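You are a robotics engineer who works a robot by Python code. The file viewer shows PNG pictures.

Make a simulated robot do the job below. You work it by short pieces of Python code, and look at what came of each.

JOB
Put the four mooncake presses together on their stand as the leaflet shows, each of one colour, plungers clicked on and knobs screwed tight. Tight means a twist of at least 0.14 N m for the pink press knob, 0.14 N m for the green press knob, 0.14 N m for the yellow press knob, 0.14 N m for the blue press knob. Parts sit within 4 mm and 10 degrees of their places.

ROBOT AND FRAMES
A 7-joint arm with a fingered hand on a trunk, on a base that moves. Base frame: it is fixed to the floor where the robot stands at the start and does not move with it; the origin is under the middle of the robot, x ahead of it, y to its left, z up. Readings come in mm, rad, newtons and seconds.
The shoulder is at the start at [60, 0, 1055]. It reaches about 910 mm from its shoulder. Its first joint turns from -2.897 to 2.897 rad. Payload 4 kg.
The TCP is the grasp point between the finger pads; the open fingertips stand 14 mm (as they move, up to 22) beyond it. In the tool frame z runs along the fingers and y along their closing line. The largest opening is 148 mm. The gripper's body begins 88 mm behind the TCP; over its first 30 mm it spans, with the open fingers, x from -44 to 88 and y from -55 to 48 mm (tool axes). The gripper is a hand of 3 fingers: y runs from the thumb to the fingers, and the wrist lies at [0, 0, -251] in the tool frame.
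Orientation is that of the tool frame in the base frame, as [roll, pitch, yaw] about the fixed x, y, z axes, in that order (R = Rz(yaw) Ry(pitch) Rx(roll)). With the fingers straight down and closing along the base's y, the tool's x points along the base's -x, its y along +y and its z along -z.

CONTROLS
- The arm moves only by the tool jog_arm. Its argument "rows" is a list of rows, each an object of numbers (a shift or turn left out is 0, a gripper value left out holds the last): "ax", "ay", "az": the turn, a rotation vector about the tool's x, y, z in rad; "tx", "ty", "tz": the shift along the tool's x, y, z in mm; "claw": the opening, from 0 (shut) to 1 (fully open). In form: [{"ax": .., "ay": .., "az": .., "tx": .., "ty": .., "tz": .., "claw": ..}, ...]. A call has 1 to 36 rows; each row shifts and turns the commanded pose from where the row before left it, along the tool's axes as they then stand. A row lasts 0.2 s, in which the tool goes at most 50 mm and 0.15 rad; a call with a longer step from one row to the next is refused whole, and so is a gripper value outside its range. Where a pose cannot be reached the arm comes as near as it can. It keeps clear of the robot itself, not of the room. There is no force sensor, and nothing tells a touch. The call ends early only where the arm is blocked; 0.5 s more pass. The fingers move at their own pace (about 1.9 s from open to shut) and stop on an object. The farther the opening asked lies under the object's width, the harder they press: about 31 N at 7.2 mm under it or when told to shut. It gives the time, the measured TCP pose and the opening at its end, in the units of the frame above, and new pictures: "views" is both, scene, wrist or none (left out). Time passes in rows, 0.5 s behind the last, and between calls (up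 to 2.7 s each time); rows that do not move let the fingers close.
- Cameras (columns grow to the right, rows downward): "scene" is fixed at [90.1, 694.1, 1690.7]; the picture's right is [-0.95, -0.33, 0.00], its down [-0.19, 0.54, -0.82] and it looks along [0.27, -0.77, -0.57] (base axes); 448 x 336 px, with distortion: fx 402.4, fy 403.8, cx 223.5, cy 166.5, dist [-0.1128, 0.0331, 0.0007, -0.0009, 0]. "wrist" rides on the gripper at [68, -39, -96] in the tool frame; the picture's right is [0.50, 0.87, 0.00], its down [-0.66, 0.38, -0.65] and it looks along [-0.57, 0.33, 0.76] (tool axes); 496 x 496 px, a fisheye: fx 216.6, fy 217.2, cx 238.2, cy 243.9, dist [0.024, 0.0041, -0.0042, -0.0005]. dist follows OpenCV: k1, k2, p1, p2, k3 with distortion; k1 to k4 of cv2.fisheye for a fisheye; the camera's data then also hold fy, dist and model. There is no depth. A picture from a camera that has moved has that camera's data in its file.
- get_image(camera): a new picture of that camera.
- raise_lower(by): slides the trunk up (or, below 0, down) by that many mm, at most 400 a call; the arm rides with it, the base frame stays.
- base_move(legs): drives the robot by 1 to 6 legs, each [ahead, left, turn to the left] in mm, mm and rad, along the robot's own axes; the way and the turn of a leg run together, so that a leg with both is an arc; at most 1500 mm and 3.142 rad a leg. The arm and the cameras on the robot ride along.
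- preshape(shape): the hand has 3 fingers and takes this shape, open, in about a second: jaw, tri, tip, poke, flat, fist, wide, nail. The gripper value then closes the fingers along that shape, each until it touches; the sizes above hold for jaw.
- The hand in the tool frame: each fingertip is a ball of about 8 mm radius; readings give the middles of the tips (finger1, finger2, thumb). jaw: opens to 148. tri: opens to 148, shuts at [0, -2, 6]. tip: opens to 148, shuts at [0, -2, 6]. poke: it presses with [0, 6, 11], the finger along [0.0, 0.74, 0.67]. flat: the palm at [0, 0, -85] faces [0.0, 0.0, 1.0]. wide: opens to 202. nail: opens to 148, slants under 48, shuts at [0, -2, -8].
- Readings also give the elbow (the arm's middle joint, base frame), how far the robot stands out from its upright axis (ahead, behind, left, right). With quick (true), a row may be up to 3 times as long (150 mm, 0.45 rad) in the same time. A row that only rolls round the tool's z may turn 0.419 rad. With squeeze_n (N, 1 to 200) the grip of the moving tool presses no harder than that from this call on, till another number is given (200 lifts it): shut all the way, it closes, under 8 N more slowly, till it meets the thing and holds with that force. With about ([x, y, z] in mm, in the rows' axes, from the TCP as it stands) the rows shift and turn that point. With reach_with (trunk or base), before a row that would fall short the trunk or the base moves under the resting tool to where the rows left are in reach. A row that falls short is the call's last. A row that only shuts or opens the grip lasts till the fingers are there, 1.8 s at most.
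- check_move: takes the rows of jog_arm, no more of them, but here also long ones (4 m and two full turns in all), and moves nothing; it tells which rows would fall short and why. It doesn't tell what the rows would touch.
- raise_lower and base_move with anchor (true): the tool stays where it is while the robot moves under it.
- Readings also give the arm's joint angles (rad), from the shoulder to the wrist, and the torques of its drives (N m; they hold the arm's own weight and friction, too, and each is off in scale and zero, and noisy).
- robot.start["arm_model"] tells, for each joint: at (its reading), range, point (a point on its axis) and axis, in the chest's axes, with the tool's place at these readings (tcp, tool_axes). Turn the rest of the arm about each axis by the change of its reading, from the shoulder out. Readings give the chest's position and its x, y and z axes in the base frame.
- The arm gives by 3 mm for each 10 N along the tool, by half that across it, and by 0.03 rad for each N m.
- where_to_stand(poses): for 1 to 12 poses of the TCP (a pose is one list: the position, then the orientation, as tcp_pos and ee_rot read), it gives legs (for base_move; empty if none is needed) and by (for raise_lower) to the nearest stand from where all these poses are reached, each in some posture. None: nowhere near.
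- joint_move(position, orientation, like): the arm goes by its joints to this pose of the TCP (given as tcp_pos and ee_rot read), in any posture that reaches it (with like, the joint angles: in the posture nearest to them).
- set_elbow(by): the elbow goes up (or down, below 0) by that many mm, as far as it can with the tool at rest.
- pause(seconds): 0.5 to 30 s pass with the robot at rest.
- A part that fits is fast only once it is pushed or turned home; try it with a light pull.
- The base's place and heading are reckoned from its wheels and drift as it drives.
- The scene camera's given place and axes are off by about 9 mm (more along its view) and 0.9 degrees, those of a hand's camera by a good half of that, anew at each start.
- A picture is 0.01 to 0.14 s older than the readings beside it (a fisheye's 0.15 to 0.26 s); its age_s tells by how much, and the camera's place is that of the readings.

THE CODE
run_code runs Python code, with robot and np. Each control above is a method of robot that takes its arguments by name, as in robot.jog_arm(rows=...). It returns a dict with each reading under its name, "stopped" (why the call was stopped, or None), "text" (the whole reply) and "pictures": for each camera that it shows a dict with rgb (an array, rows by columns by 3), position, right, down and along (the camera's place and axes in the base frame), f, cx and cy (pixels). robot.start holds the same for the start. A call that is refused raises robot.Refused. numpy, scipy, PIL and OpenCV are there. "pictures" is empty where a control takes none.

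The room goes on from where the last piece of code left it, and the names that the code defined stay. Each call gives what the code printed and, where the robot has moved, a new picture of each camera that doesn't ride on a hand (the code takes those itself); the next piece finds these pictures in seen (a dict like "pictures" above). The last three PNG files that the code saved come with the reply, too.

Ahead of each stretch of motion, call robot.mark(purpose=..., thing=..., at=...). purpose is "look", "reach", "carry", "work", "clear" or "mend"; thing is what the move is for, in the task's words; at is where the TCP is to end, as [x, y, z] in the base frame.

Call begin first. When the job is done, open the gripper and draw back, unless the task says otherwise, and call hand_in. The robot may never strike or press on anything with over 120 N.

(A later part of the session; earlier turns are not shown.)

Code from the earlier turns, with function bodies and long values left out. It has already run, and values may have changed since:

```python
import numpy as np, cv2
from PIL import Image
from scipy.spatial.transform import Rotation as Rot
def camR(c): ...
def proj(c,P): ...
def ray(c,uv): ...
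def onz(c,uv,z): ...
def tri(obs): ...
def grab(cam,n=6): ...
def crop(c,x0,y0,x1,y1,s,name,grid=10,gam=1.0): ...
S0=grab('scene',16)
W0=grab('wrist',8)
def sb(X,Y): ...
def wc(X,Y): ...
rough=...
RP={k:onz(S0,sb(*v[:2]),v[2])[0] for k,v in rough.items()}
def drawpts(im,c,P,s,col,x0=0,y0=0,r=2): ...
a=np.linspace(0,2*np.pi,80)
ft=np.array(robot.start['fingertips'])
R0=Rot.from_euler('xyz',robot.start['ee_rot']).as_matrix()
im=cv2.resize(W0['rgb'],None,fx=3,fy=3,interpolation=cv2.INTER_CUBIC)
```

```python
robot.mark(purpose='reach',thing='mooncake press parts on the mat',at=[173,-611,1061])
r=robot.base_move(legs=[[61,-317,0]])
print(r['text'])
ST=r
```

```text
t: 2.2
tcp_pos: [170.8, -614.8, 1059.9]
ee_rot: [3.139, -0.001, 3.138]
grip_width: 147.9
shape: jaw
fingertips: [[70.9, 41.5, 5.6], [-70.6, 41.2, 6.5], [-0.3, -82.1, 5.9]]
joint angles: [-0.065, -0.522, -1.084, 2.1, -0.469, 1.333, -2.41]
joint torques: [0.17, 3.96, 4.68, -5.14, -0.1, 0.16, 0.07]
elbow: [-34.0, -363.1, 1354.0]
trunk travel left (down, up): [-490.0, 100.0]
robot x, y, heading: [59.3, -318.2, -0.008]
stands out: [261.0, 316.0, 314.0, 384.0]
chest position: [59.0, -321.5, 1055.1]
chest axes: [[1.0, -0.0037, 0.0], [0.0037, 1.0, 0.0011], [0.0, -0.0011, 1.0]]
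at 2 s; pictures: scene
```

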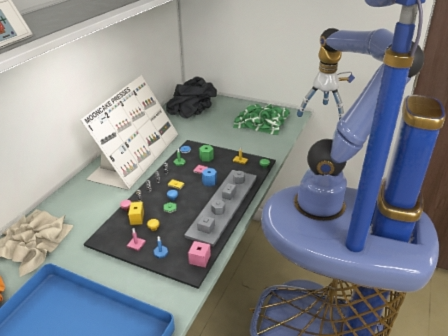

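```python
def pose_of(r): return np.array(r['tcp_pos'],float),Rot.from_euler('xyz',r['ee_rot']).as_matrix()
RD=np.diag([-1.,1,-1])
def Rz(a): return Rot.from_euler('z',a).as_matrix()
def Rdown(deg): return Rz(np.radians(deg))@RD
def yaw_of(R): return np.degrees(np.arctan2(-R[0,1],R[1,1]))
CMD=list(pose_of(ST))
def rows_from(seq,start):
    p,R=start;rows=[]
    for q,Q,cl in seq:
        t=R.T@(q-p);a=Rot.from_matrix(R.T@Q).as_rotvec()
        row=dict(tx=float(t[0]),ty=float(t[1]),tz=float(t[2]),ax=float(a[0]),ay=float(a[1]),az=float(a[2]))
        if cl is not None: row['claw']=float(cl)
        rows.append(row);p,R=q,Q
    return rows
def seg(p0,R0,p1,R1,step=40,astep=.13,claw=None,ease=True,n=None):
    p0=np.array(p0,float);p1=np.array(p1,float)
    a=Rot.from_matrix(R0.T@R1).as_rotvec()
    if n is None: n=max(1,int(np.ceil(max(np.linalg.norm(p1-p0)/step,np.linalg.norm(a)/astep)-1e-9)))
    if ease and n>2:
        w=np.array([.5]+[1]*(n-1)+[.5])
    else: w=np.ones(n)
    s=np.cumsum(w)/w.sum()
    return [(p0+(p1-p0)*u,R0@Rot.from_rotvec(a*u).as_matrix(),claw) for u in s]
lf=[(80.3,118.7),(141,74.3),(177.3,133.6),(128.8,188.3)]
bl,br=onz(S0,[lf[3],lf[2]],792)
u=(br-bl)/np.linalg.norm(br-bl)
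def onplane(c,uv,P,n):
    d=ray(c,uv);t=((P-c['position'])@n)/(d@n);return c['position']+d*t[:,None]
tl=onplane(S0,[lf[0]],bl,u)[0];tr=onplane(S0,[lf[1]],br,u)[0]
print(bl,br,tl,tr)
AM=robot.start['arm_model']
def fk(q):
    T=np.eye(4)
    for i in range(7):
        ax=np.array(AM['axis'][i]);ax=ax/np.linalg.norm(ax);pt=np.array(AM['point'][i])
        R=Rot.from_rotvec(ax*(q[i]-AM['at'][i])).as_matrix();A=np.eye(4);A[:3,:3]=R;A[:3,3]=pt-R@pt;T=T@A
    return T[:3,:3]@AM['tcp']+T[:3,3],T[:3,:3]@np.array(AM['tool_axes']).T
print(fk(ST['joint angles'])[0]+ST['chest position'])
for yaw in (-180,-135,-90,-45,0,45,90,135):
    rows=rows_from(seg(*CMD,[600,-330,950],Rdown(yaw),n=4,ease=False),CMD)
    print(yaw,robot.check_move(rows=rows)['text'])
```

```text
[ 789.259 -278.807  792.   ] [ 783.879 -694.079  792.   ] [ 940.997 -280.773 1050.603] [ 934.206 -696.027 1049.8  ]
[ 171.717 -613.596 1060.093]
-180 every row is in reach
fingertips at the last pose, as now bent (base frame): [[670.0, -370.0, 944.0], [528.0, -370.0, 944.0], [600.0, -247.0, 944.0]]
-135 every row is in reach
fingertips at the last pose, as now bent (base frame): [[679.0, -308.0, 944.0], [578.0, -408.0, 945.0], [542.0, -271.0, 944.0]]
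-90 every row is in reach
fingertips at the last pose, as now bent (base frame): [[641.0, -258.0, 944.0], [640.0, -400.0, 945.0], [517.0, -329.0, 944.0]]
-45 every row is in reach
fingertips at the last pose, as now bent (base frame): [[578.0, -250.0, 944.0], [679.0, -351.0, 945.0], [542.0, -387.0, 944.0]]
0 every row is in reach
fingertips at the last pose, as now bent (base frame): [[529.0, -288.0, 944.0], [671.0, -288.0, 944.0], [599.0, -411.0, 945.0]]
45 every row is in reach
fingertips at the last pose, as now bent (base frame): [[520.0, -350.0, 944.0], [621.0, -250.0, 944.0], [658.0, -387.0, 944.0]]
90 every row is in reach
fingertips at the last pose, as now bent (base frame): [[559.0, -400.0, 945.0], [559.0, -258.0, 944.0], [682.0, -329.0, 944.0]]
135 would fall short: row 4 (row 4: joint 2, 7 at its end (1 is at the shoulder); short by 8.0 mm and 0.035 rad; another posture of the arm reaches the last pose; with reach_with the robot looks for a place from which the rows are in reach)
fingertips at the last pose, as now bent (base frame): [[621.0, -408.0, 944.0], [520.0, -308.0, 944.0], [658.0, -271.0, 944.0]]
at 2 s; pictures: scene
```

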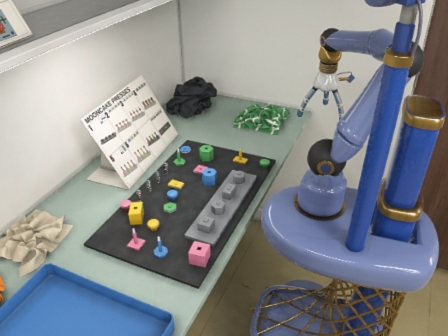

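```python
VIEWS={}
LOG=[]
def run(seq,hold=0,**kw):
    global ST
    seq=list(seq)+[(seq[-1][0],seq[-1][1],None)]*hold
    i=0
    while i<len(seq):
        part=seq[i:i+36];rows=rows_from(part,CMD)
        r=robot.jog_arm(rows=rows,**kw);ST=r;LOG.append(r)
        CMD[0],CMD[1]=np.array(part[-1][0],float),part[-1][1]
        if r['stopped']:
            print('STOPPED',r['text']);CMD[0],CMD[1]=pose_of(r);break
        i+=36
    status();return r
def status():
    p,R=pose_of(ST)
    print('t',ST['t'],'tcp',p,'err',p-CMD[0],'yaw %.2f'%yaw_of(R),'rerr',np.degrees(Rot.from_matrix(R@CMD[1].T).as_rotvec()),'w',ST['grip_width'],'q',ST['joint angles'],'tau',ST['joint torques'],'chest',ST['chest position'])
def snap(name,n=4):
    c=grab('wrist',n);c['tcp'],c['R']=pose_of(ST);c['tips']=np.array(ST['fingertips']);c['cmd']=(CMD[0].copy(),CMD[1].copy());c['q']=ST['joint angles'];c['chest']=ST['chest position'];VIEWS[name]=c;return c
def show(c,name='a.png',s=2.5):
    Image.fromarray(cv2.resize(c['rgb'],None,fx=s,fy=s,interpolation=cv2.INTER_CUBIC)).save(name)
v=snap('v0')
robot.mark(purpose='look',thing='leaflet',at=[778,-487,1022])
r=run(seg(*CMD,[500,-470,990],Rdown(-30),step=45))
print(r['text'])
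v=snap('v1');show(v)
```

```text
t 5.4 tcp [ 499.3 -468.3  990.2] err [-0.7  1.7  0.2] yaw -29.94 rerr [-0.272 -0.174  0.057] w 147.9 q [-0.304, 0.3, -0.791, 1.885, 0.243, 1.051, -1.637] tau [0.01, -8.68, -0.29, -5.26, -0.15, 0.15, 0.07] chest [59.4, -320.2, 1054.5]
t: 5.4
tcp_pos: [499.3, -468.3, 990.2]
ee_rot: [-3.139, 0.005, 2.619]
grip_width: 147.9
shape: jaw
fingertips: [[70.9, 41.5, 5.6], [-70.6, 41.2, 6.5], [-0.3, -82.1, 5.9]]
joint angles: [-0.304, 0.3, -0.791, 1.885, 0.243, 1.051, -1.637]
joint torques: [0.01, -8.68, -0.29, -5.26, -0.15, 0.15, 0.07]
elbow: [247.1, -308.9, 1369.1]
joints allow a turn about the tool's z of: [5.411, -1.396]
trunk travel left (down, up): [-490.0, 100.0]
robot x, y, heading: [57.8, -318.1, 0.002]
stands out: [532.0, 316.0, 316.0, 309.0]
chest position: [59.4, -320.2, 1054.5]
chest axes: [[1.0, -0.0037, 0.0], [0.0037, 1.0, 0.0], [0.0, 0.0, 1.0]]
at 5 s; pictures: scene, a.png
```

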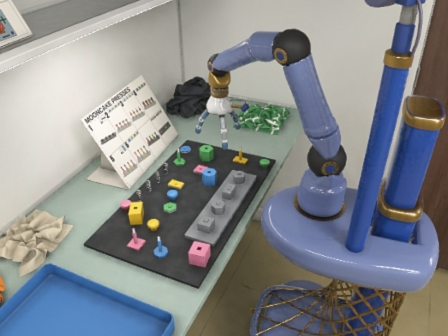

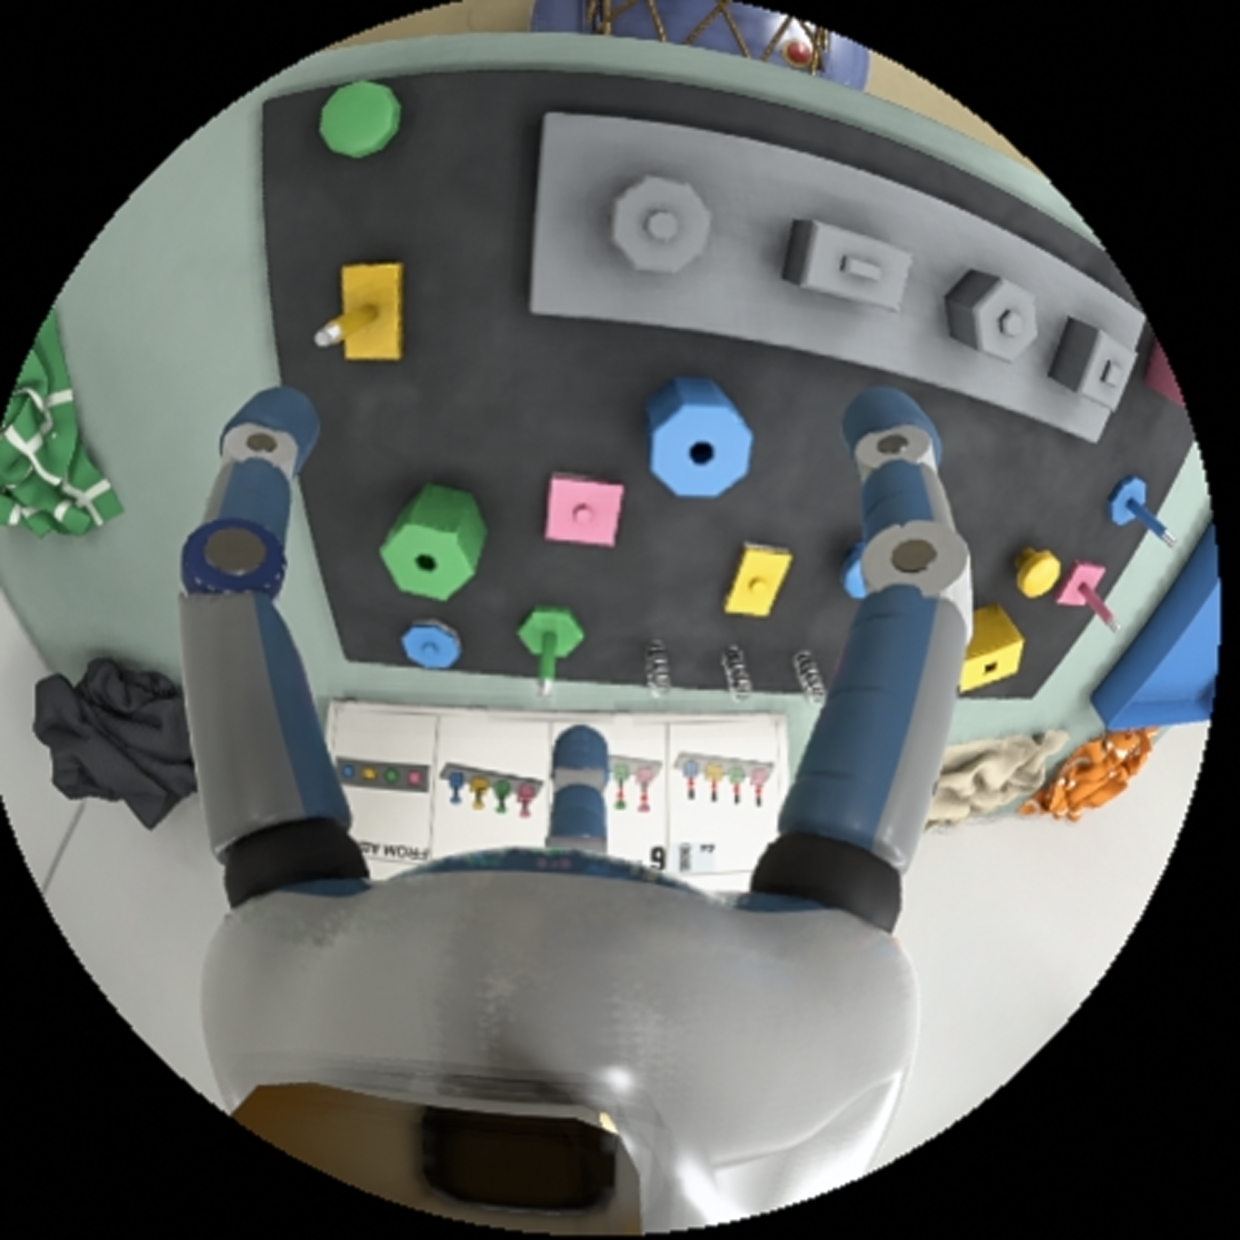

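```python
Rl=Rot.from_euler('y',-23,degrees=True).as_matrix()@Rdown(-30)
seq=seg(*CMD,[778,-487,1012],Rl,step=45)
print(robot.check_move(rows=rows_from(seq,CMD))['text'])
r=run(seq)
v=snap('v2',8);show(v)
def rect_view(c,P0,U,V,w,h,s,key='rgb'):
    xs=(np.arange(int(w*s))+.5)/s;ys=(np.arange(int(h*s))+.5)/s
    X,Y=np.meshgrid(xs,ys);P=np.array(P0)+X.reshape(-1,1)*U+Y.reshape(-1,1)*V
    uv=proj(c,P).astype(np.float32)
    return cv2.remap(c[key],uv[:,0].reshape(X.shape),uv[:,1].reshape(X.shape),cv2.INTER_CUBIC)
V=(bl-tl)/np.linalg.norm(bl-tl)
Image.fromarray(rect_view(v,tl-u*20-V*20,u,V,455,340,4)).save('b.png')
```

```text
every row is in reach
fingertips at the last pose, as now bent (base frame): [[742.0, -415.0, 991.0], [855.0, -486.0, 1039.0], [742.0, -557.0, 991.0]]
t 7.3 tcp [ 776.1 -486.1 1009.9] err [-1.9  0.9 -2.1] yaw -27.95 rerr [0.179 0.239 0.1  ] w 147.9 q [0.002, 0.833, -0.595, 1.005, 0.651, 1.073, -1.627] tau [-0.39, -17.45, -1.14, -5.73, 0.13, -0.14, 0.08] chest [59.5, -320.2, 1054.4]
at 7 s; pictures: scene, a.png, b.png
```

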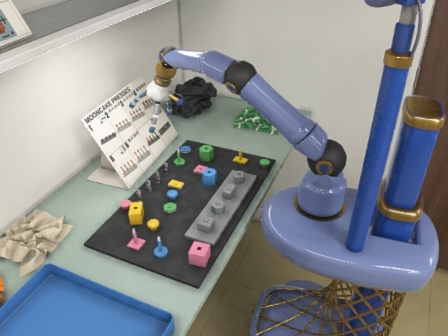

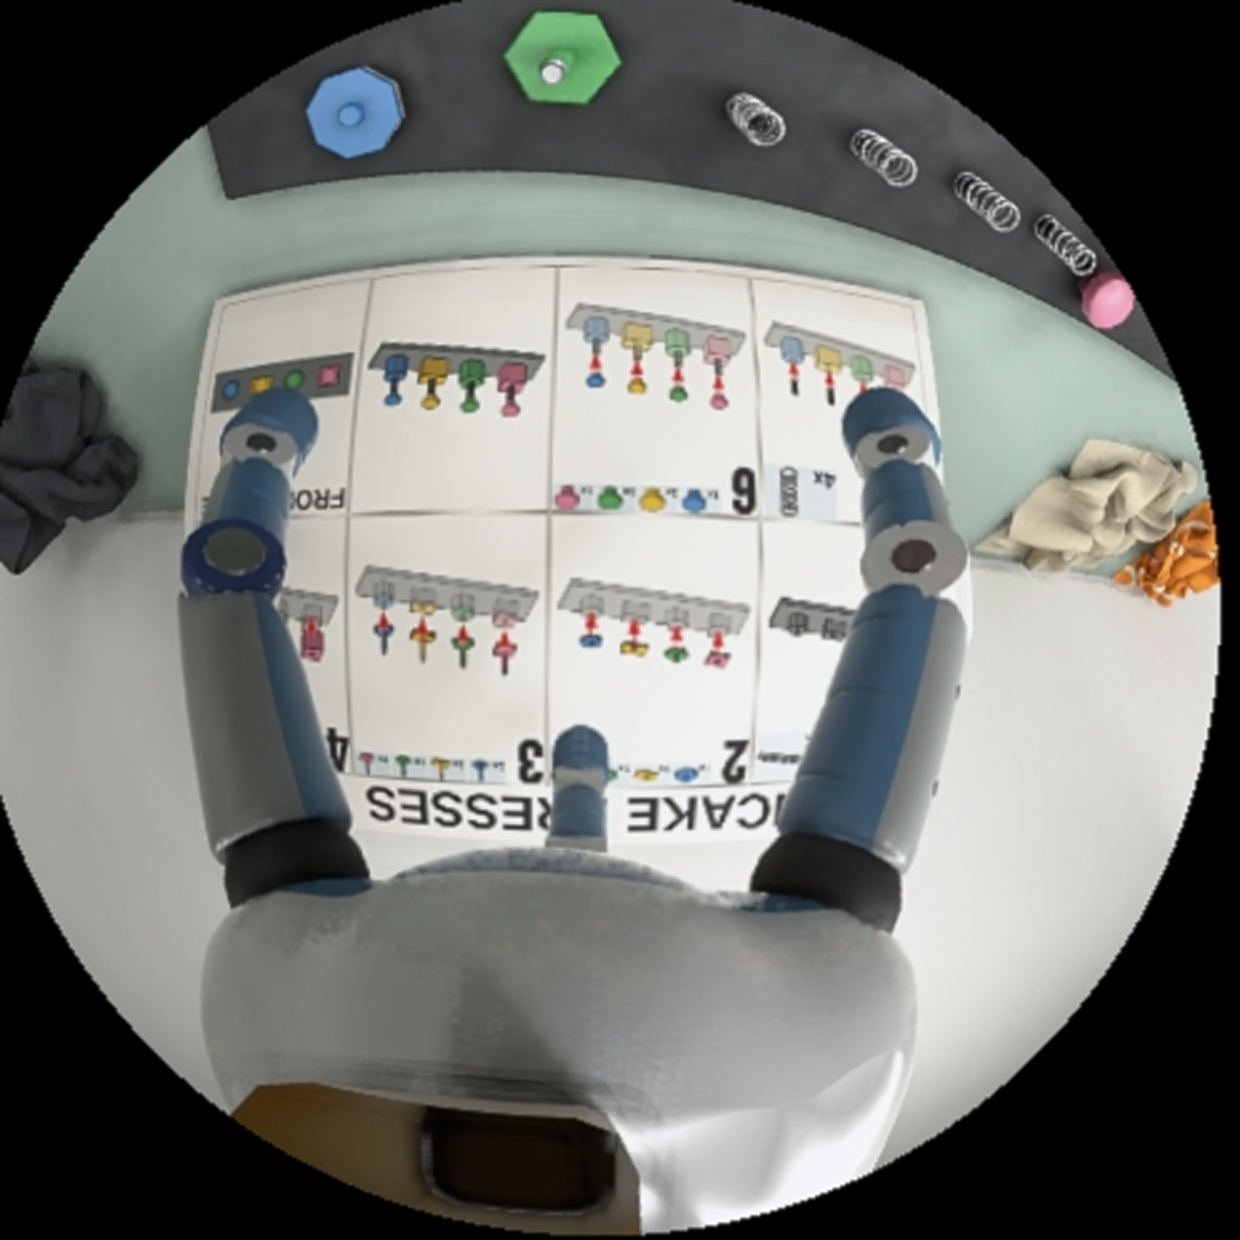

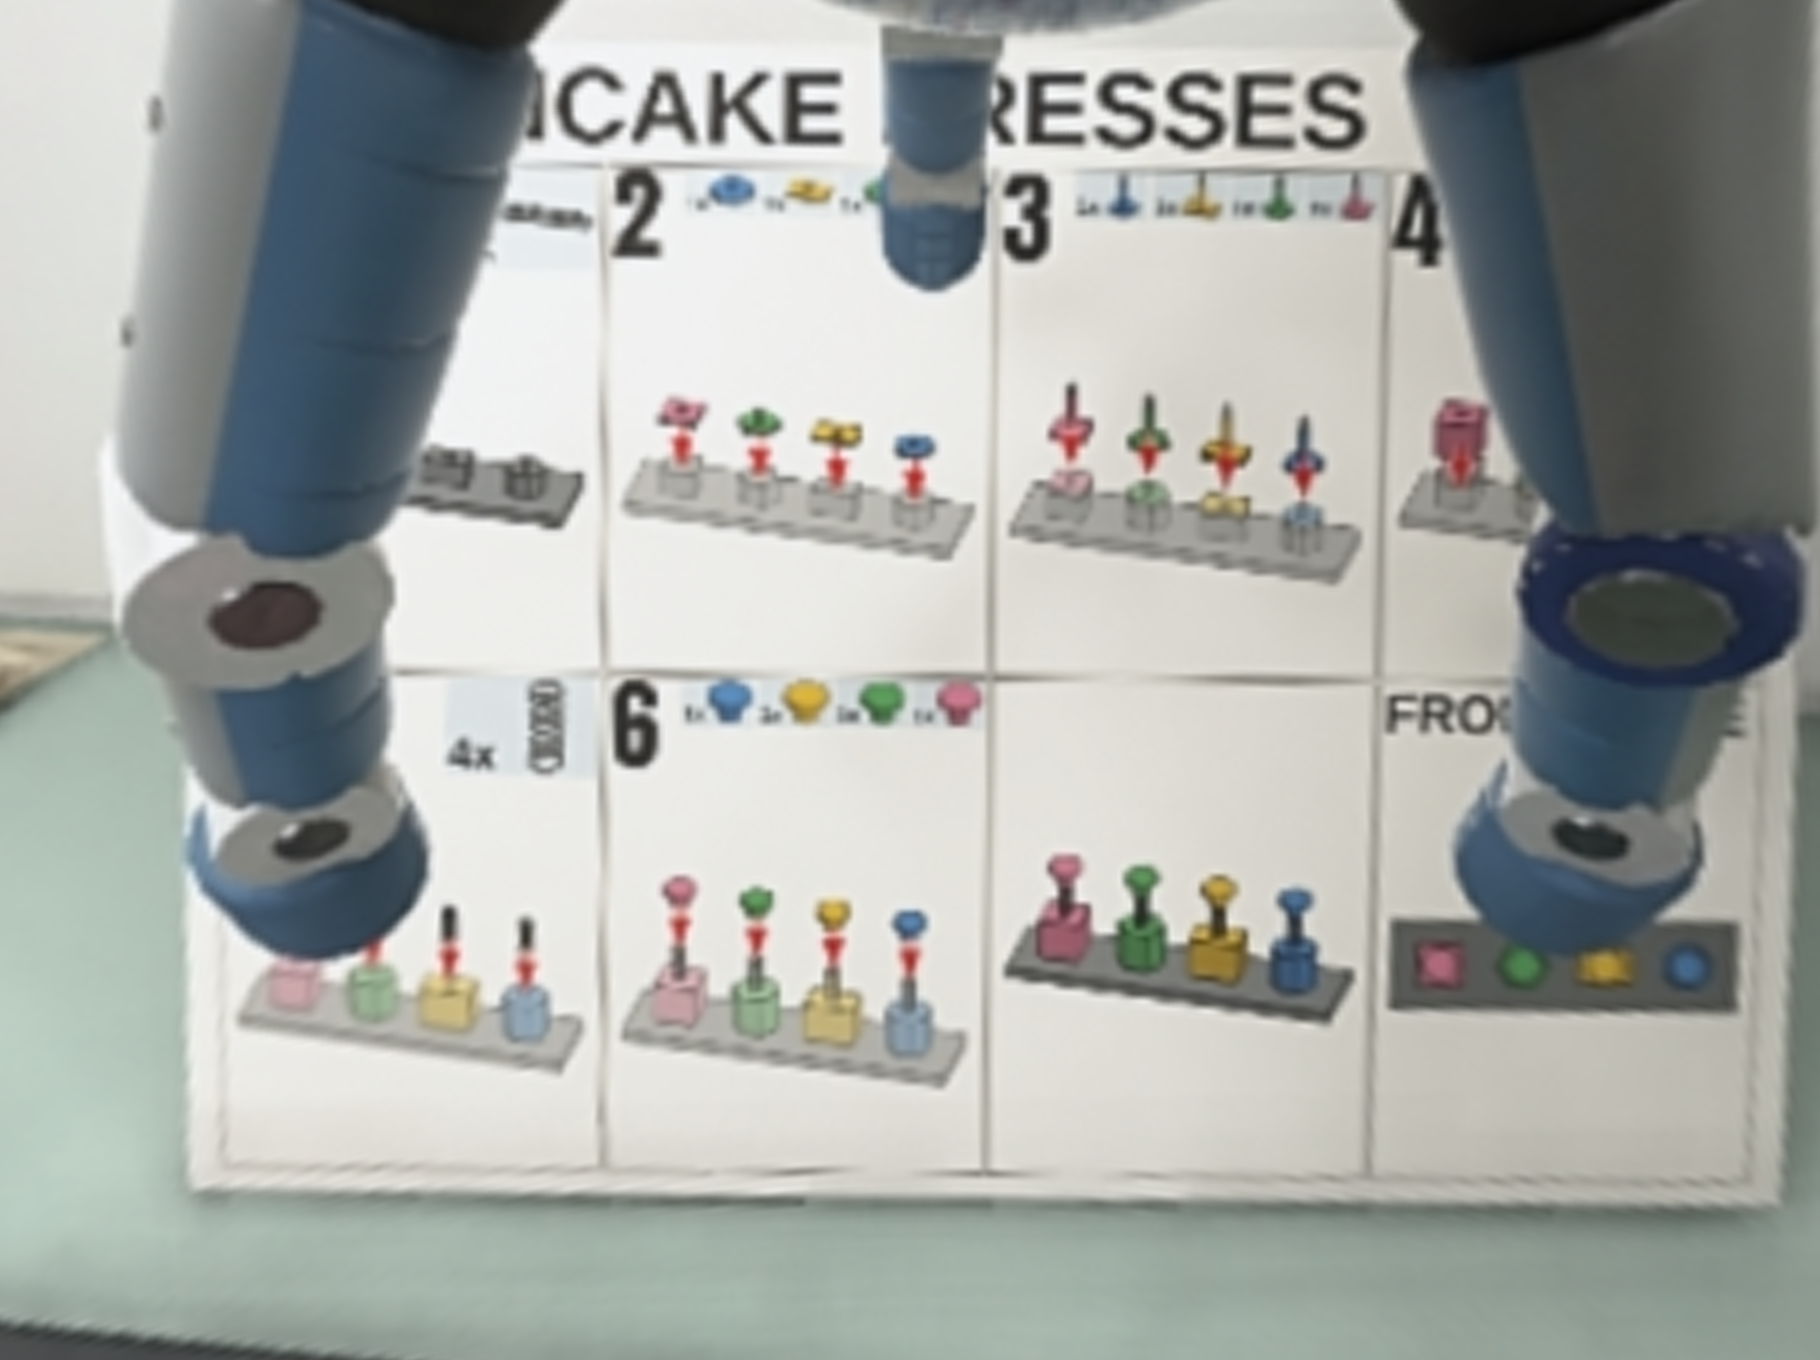

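```python
for k,c in VIEWS.items():
    print(k,c['R'].T@(c['position']-c['tcp']),(camR(c)@c['R']).ravel())
crop(VIEWS['v1'],205,35,470,180,6,'a.png')
crop(VIEWS['v1'],120,140,340,290,7,'b.png')
crop(VIEWS['v2'],110,0,400,100,6,'c.png')
```

```text
v0 [ 68.554 -39.497 -96.334] [ 0.5    0.866  0.001 -0.655  0.379 -0.654 -0.567  0.327  0.757]
v1 [ 67.147 -39.317 -95.935] [ 0.5    0.866 -0.001 -0.654  0.378 -0.655 -0.567  0.328  0.755]
v2 [ 66.683 -39.113 -94.901] [ 0.501  0.865  0.001 -0.654  0.38  -0.654 -0.566  0.327  0.757]
at 7 s; pictures: a.png, b.png, c.png
```

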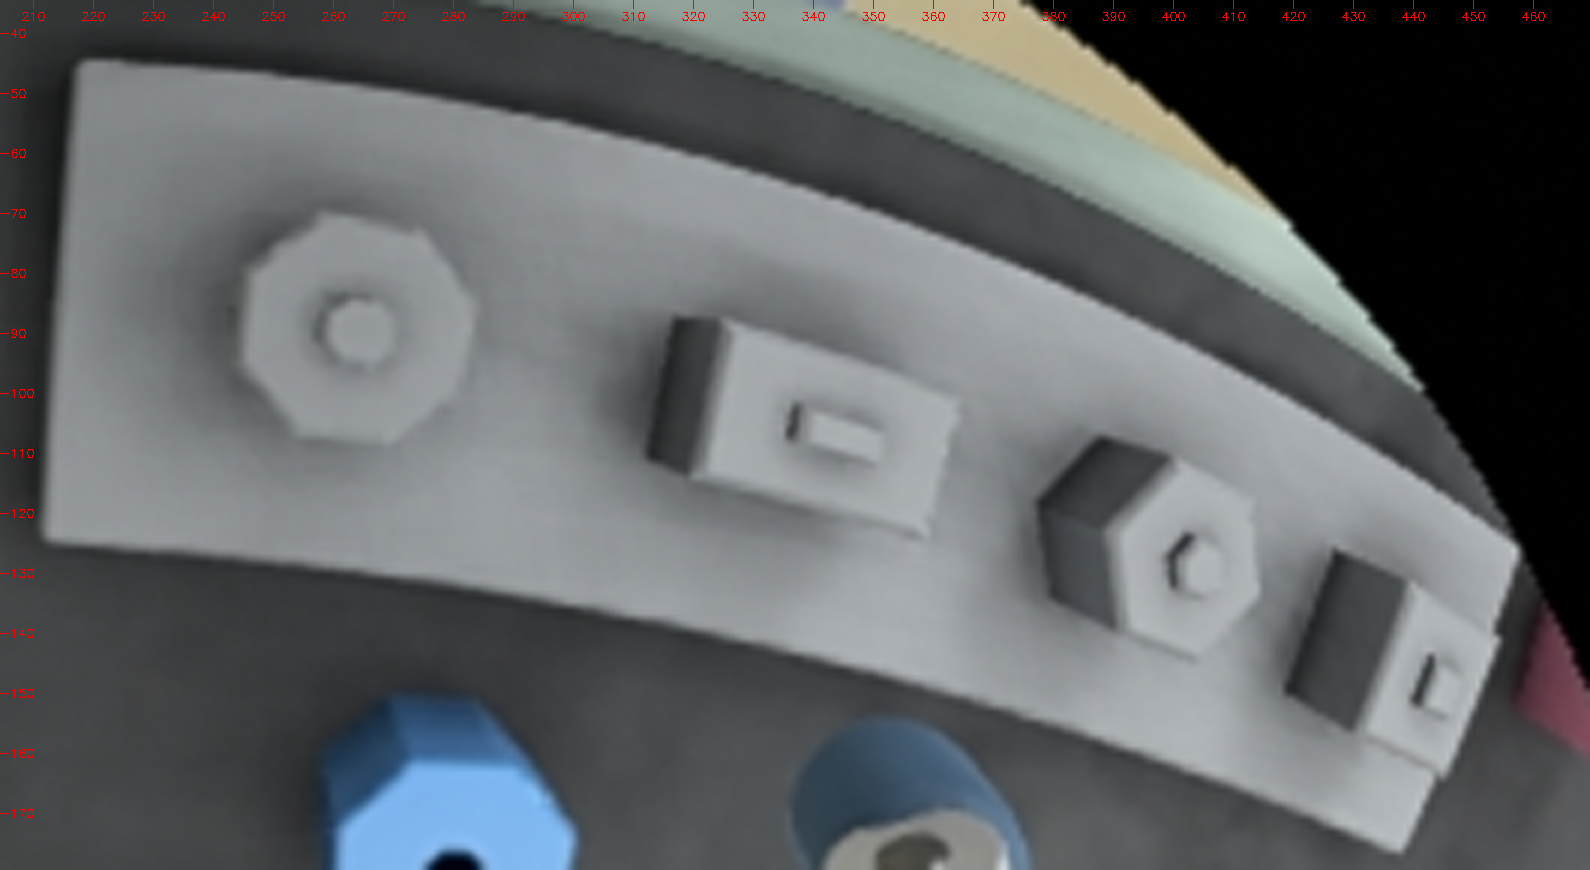

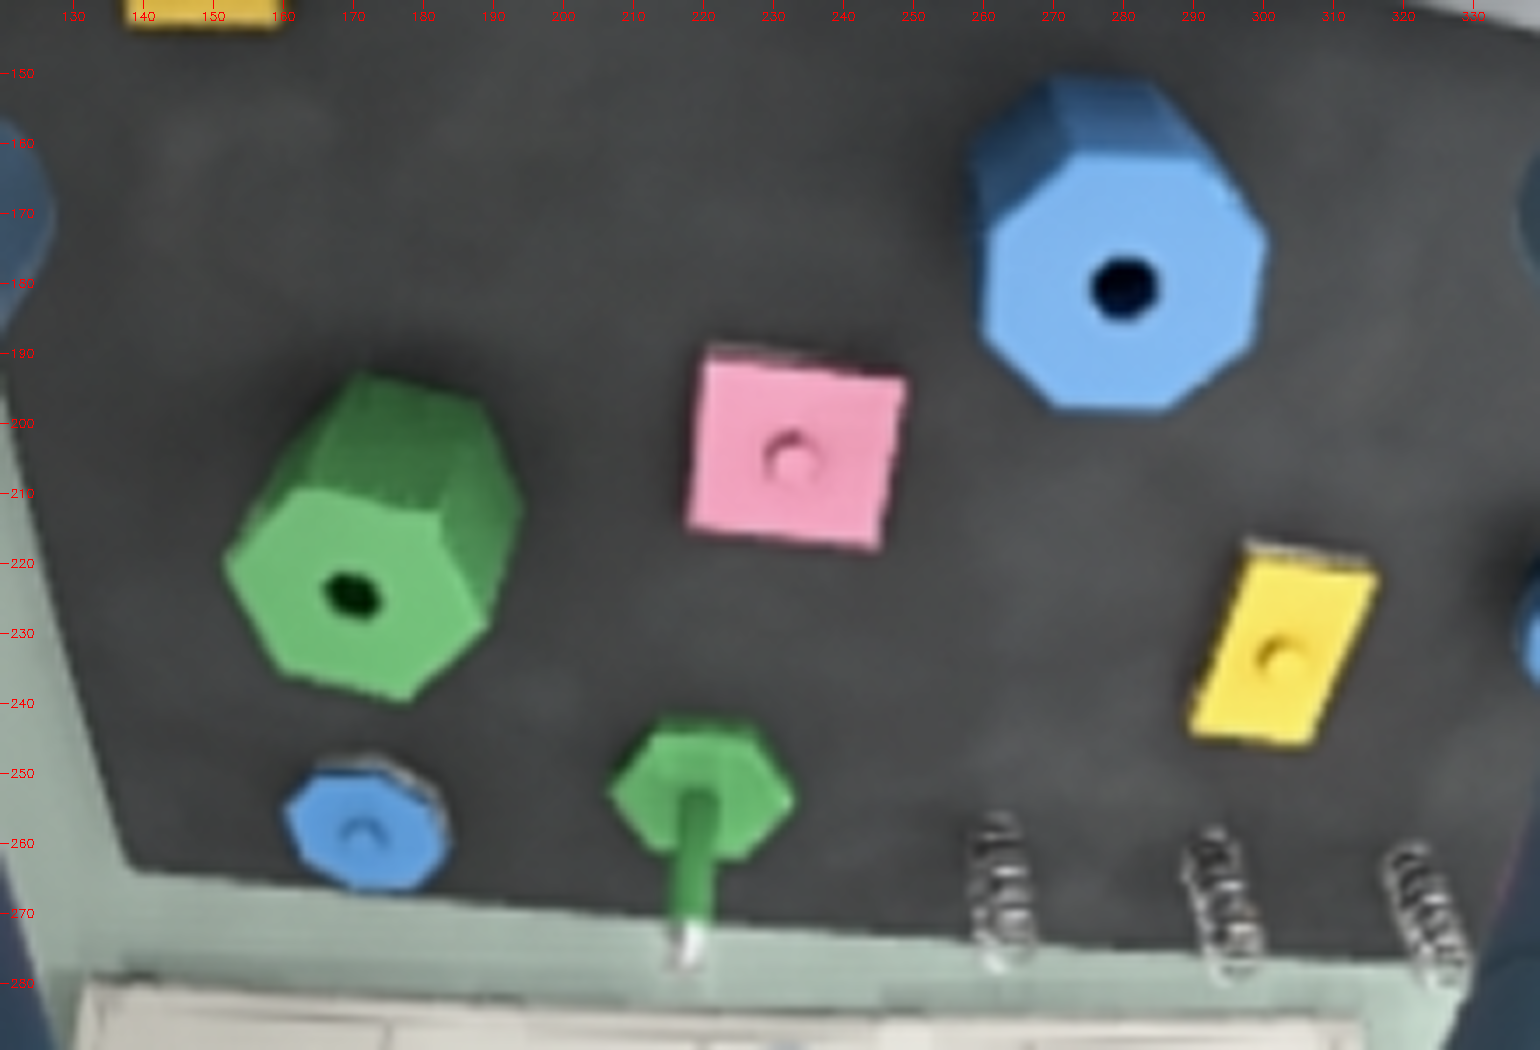

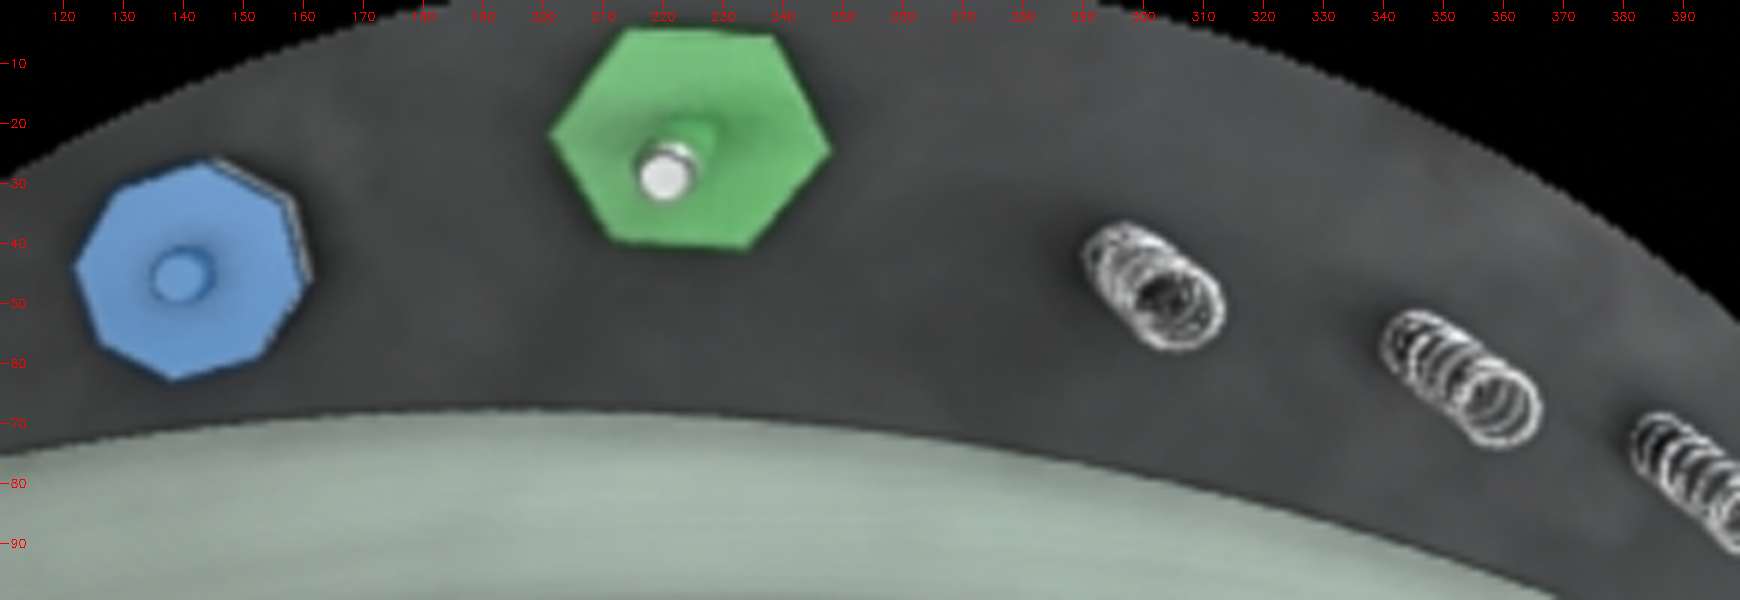

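```python
for i in range(3):
    r=robot.get_image(camera='wrist');c=r['pictures']['wrist'];print(r.keys(),c['position'],c['along'],c['age_s'])
print(VIEWS['v2']['position'],VIEWS['v2']['along'])
r=robot.pause(seconds=0.5);print(r['text'])
r2=robot.get_image(camera='wrist');c=r2['pictures']['wrist'];print(c['position'],c['along'],c['age_s'])
p,R=pose_of(r);print(R.T@(c['position']-p),(camR(c)@R).ravel())
print([m for m in dir(robot) if not m.startswith('_')])
```

```text
dict_keys(['stopped', 'text', 'taken', 'pictures']) [ 668.1 -487.  1067.5] [ 0.895  0.003 -0.445] 0.194
dict_keys(['stopped', 'text', 'taken', 'pictures']) [ 668.1 -487.  1067.5] [ 0.895  0.003 -0.445] 0.194
dict_keys(['stopped', 'text', 'taken', 'pictures']) [ 668.1 -487.  1067.5] [ 0.895  0.003 -0.445] 0.194
[ 668.1 -487.  1067.5] [ 0.895  0.003 -0.445]
t: 7.8
tcp_pos: [776.2, -485.7, 1010.0]
ee_rot: [2.931, 0.344, 2.584]
grip_width: 147.9
shape: jaw
fingertips: [[70.9, 41.5, 5.6], [-70.6, 41.2, 6.5], [-0.3, -82.1, 5.9]]
joint angles: [0.0, 0.829, -0.595, 1.014, 0.653, 1.065, -1.63]
joint torques: [-0.1, -17.52, -1.39, -5.22, 0.05, -0.23, 0.07]
elbow: [388.4, -341.8, 1263.9]
trunk travel left (down, up): [-490.0, 100.0]
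robot x, y, heading: [57.8, -318.2, 0.002]
stands out: [807.0, 316.0, 316.0, 309.0]
chest position: [59.5, -320.1, 1054.4]
chest axes: [[1.0, -0.0037, -0.0001], [0.0037, 1.0, 0.0], [0.0001, 0.0, 1.0]]
[ 668.3 -486.6 1068.8] [ 0.897  0.004 -0.442] 0.202
[ 65.914 -38.588 -96.266] [ 0.5    0.866 -0.001 -0.656  0.378 -0.654 -0.566  0.328  0.757]
['Refused', 'start']
at 8 s; pictures: scene
```

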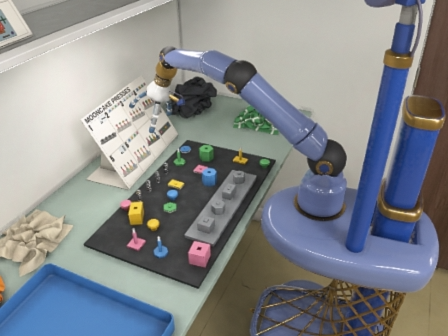

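```python
ST=r
v=snap('v2b',8)
a=cv2.cvtColor(VIEWS['v2']['f32'],cv2.COLOR_RGB2GRAY);b=cv2.cvtColor(v['f32'],cv2.COLOR_RGB2GRAY)
def shift(a,b,x0,y0,x1,y1):
    M=np.eye(2,3,dtype=np.float32)
    cc,M=cv2.findTransformECC(a[y0:y1,x0:x1].copy(),b[y0:y1,x0:x1].copy(),M,cv2.MOTION_TRANSLATION,(3,100,1e-6),None,1);return M[:,2]
for box,z in (((115,20,170,70),800),((285,30,375,85),810),((150,115,300,210),850),((150,225,300,275),930)):
    uv=[((box[0]+box[2])/2,(box[1]+box[3])/2)]
    P=onz(VIEWS['v2'],uv,z)
    print(shift(a,b,*box),proj(v,P)-uv)
for r_ in LOG+[r]:
    print(fk(r_['joint angles'])[0]@np.array(r_['chest axes'])+r_['chest position'],r_['tcp_pos'])
```

```text
[-0.145 -5.301] [[-0.554 -1.134]]
[ 2.311 -4.882] [[-0.979 -1.432]]
[ 1.024 -4.61 ] [[-0.675 -1.61 ]]
[ 0.938 -3.762] [[-0.57  -1.676]]
[ 499.632 -468.246  989.316] [499.3, -468.3, 990.2]
[ 777.241 -485.459 1009.244] [776.1, -486.1, 1009.9]
[ 777.13  -485.368 1009.255] [776.2, -485.7, 1010.0]
at 8 s; pictures: none, as the robot has not moved
```

```python
def topview(c,z,x0,x1,y0,y1,s,name=None,grid=20):
    im=rect_view(c,[x1,y1,z],np.array([0,-1.,0]),np.array([-1.,0,0]),y1-y0,x1-x0,s).copy()
    for y in range(int(np.ceil(y0/grid))*grid,int(y1)+1,grid):
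        X=int((y1-y)*s);cv2.line(im,(X,0),(X,8),(255,0,0),1);cv2.putText(im,str(y),(X-16,20),0,.4,(255,0,0),1)
    for x in range(int(np.ceil(x0/grid))*grid,int(x1)+1,grid):
        Y=int((x1-x)*s);cv2.line(im,(0,Y),(8,Y),(255,0,0),1);cv2.putText(im,str(x),(10,Y+4),0,.4,(255,0,0),1)
    if name: Image.fromarray(im).save(name)
    return im
topview(VIEWS['v1'],803,300,800,-680,80,2.4,'a.png')
topview(VIEWS['v1'],841,300,800,-680,80,2.4,'b.png')
show(VIEWS['v0'],'c.png',3)
```

```text
at 8 s; pictures: a.png, b.png, c.png
```

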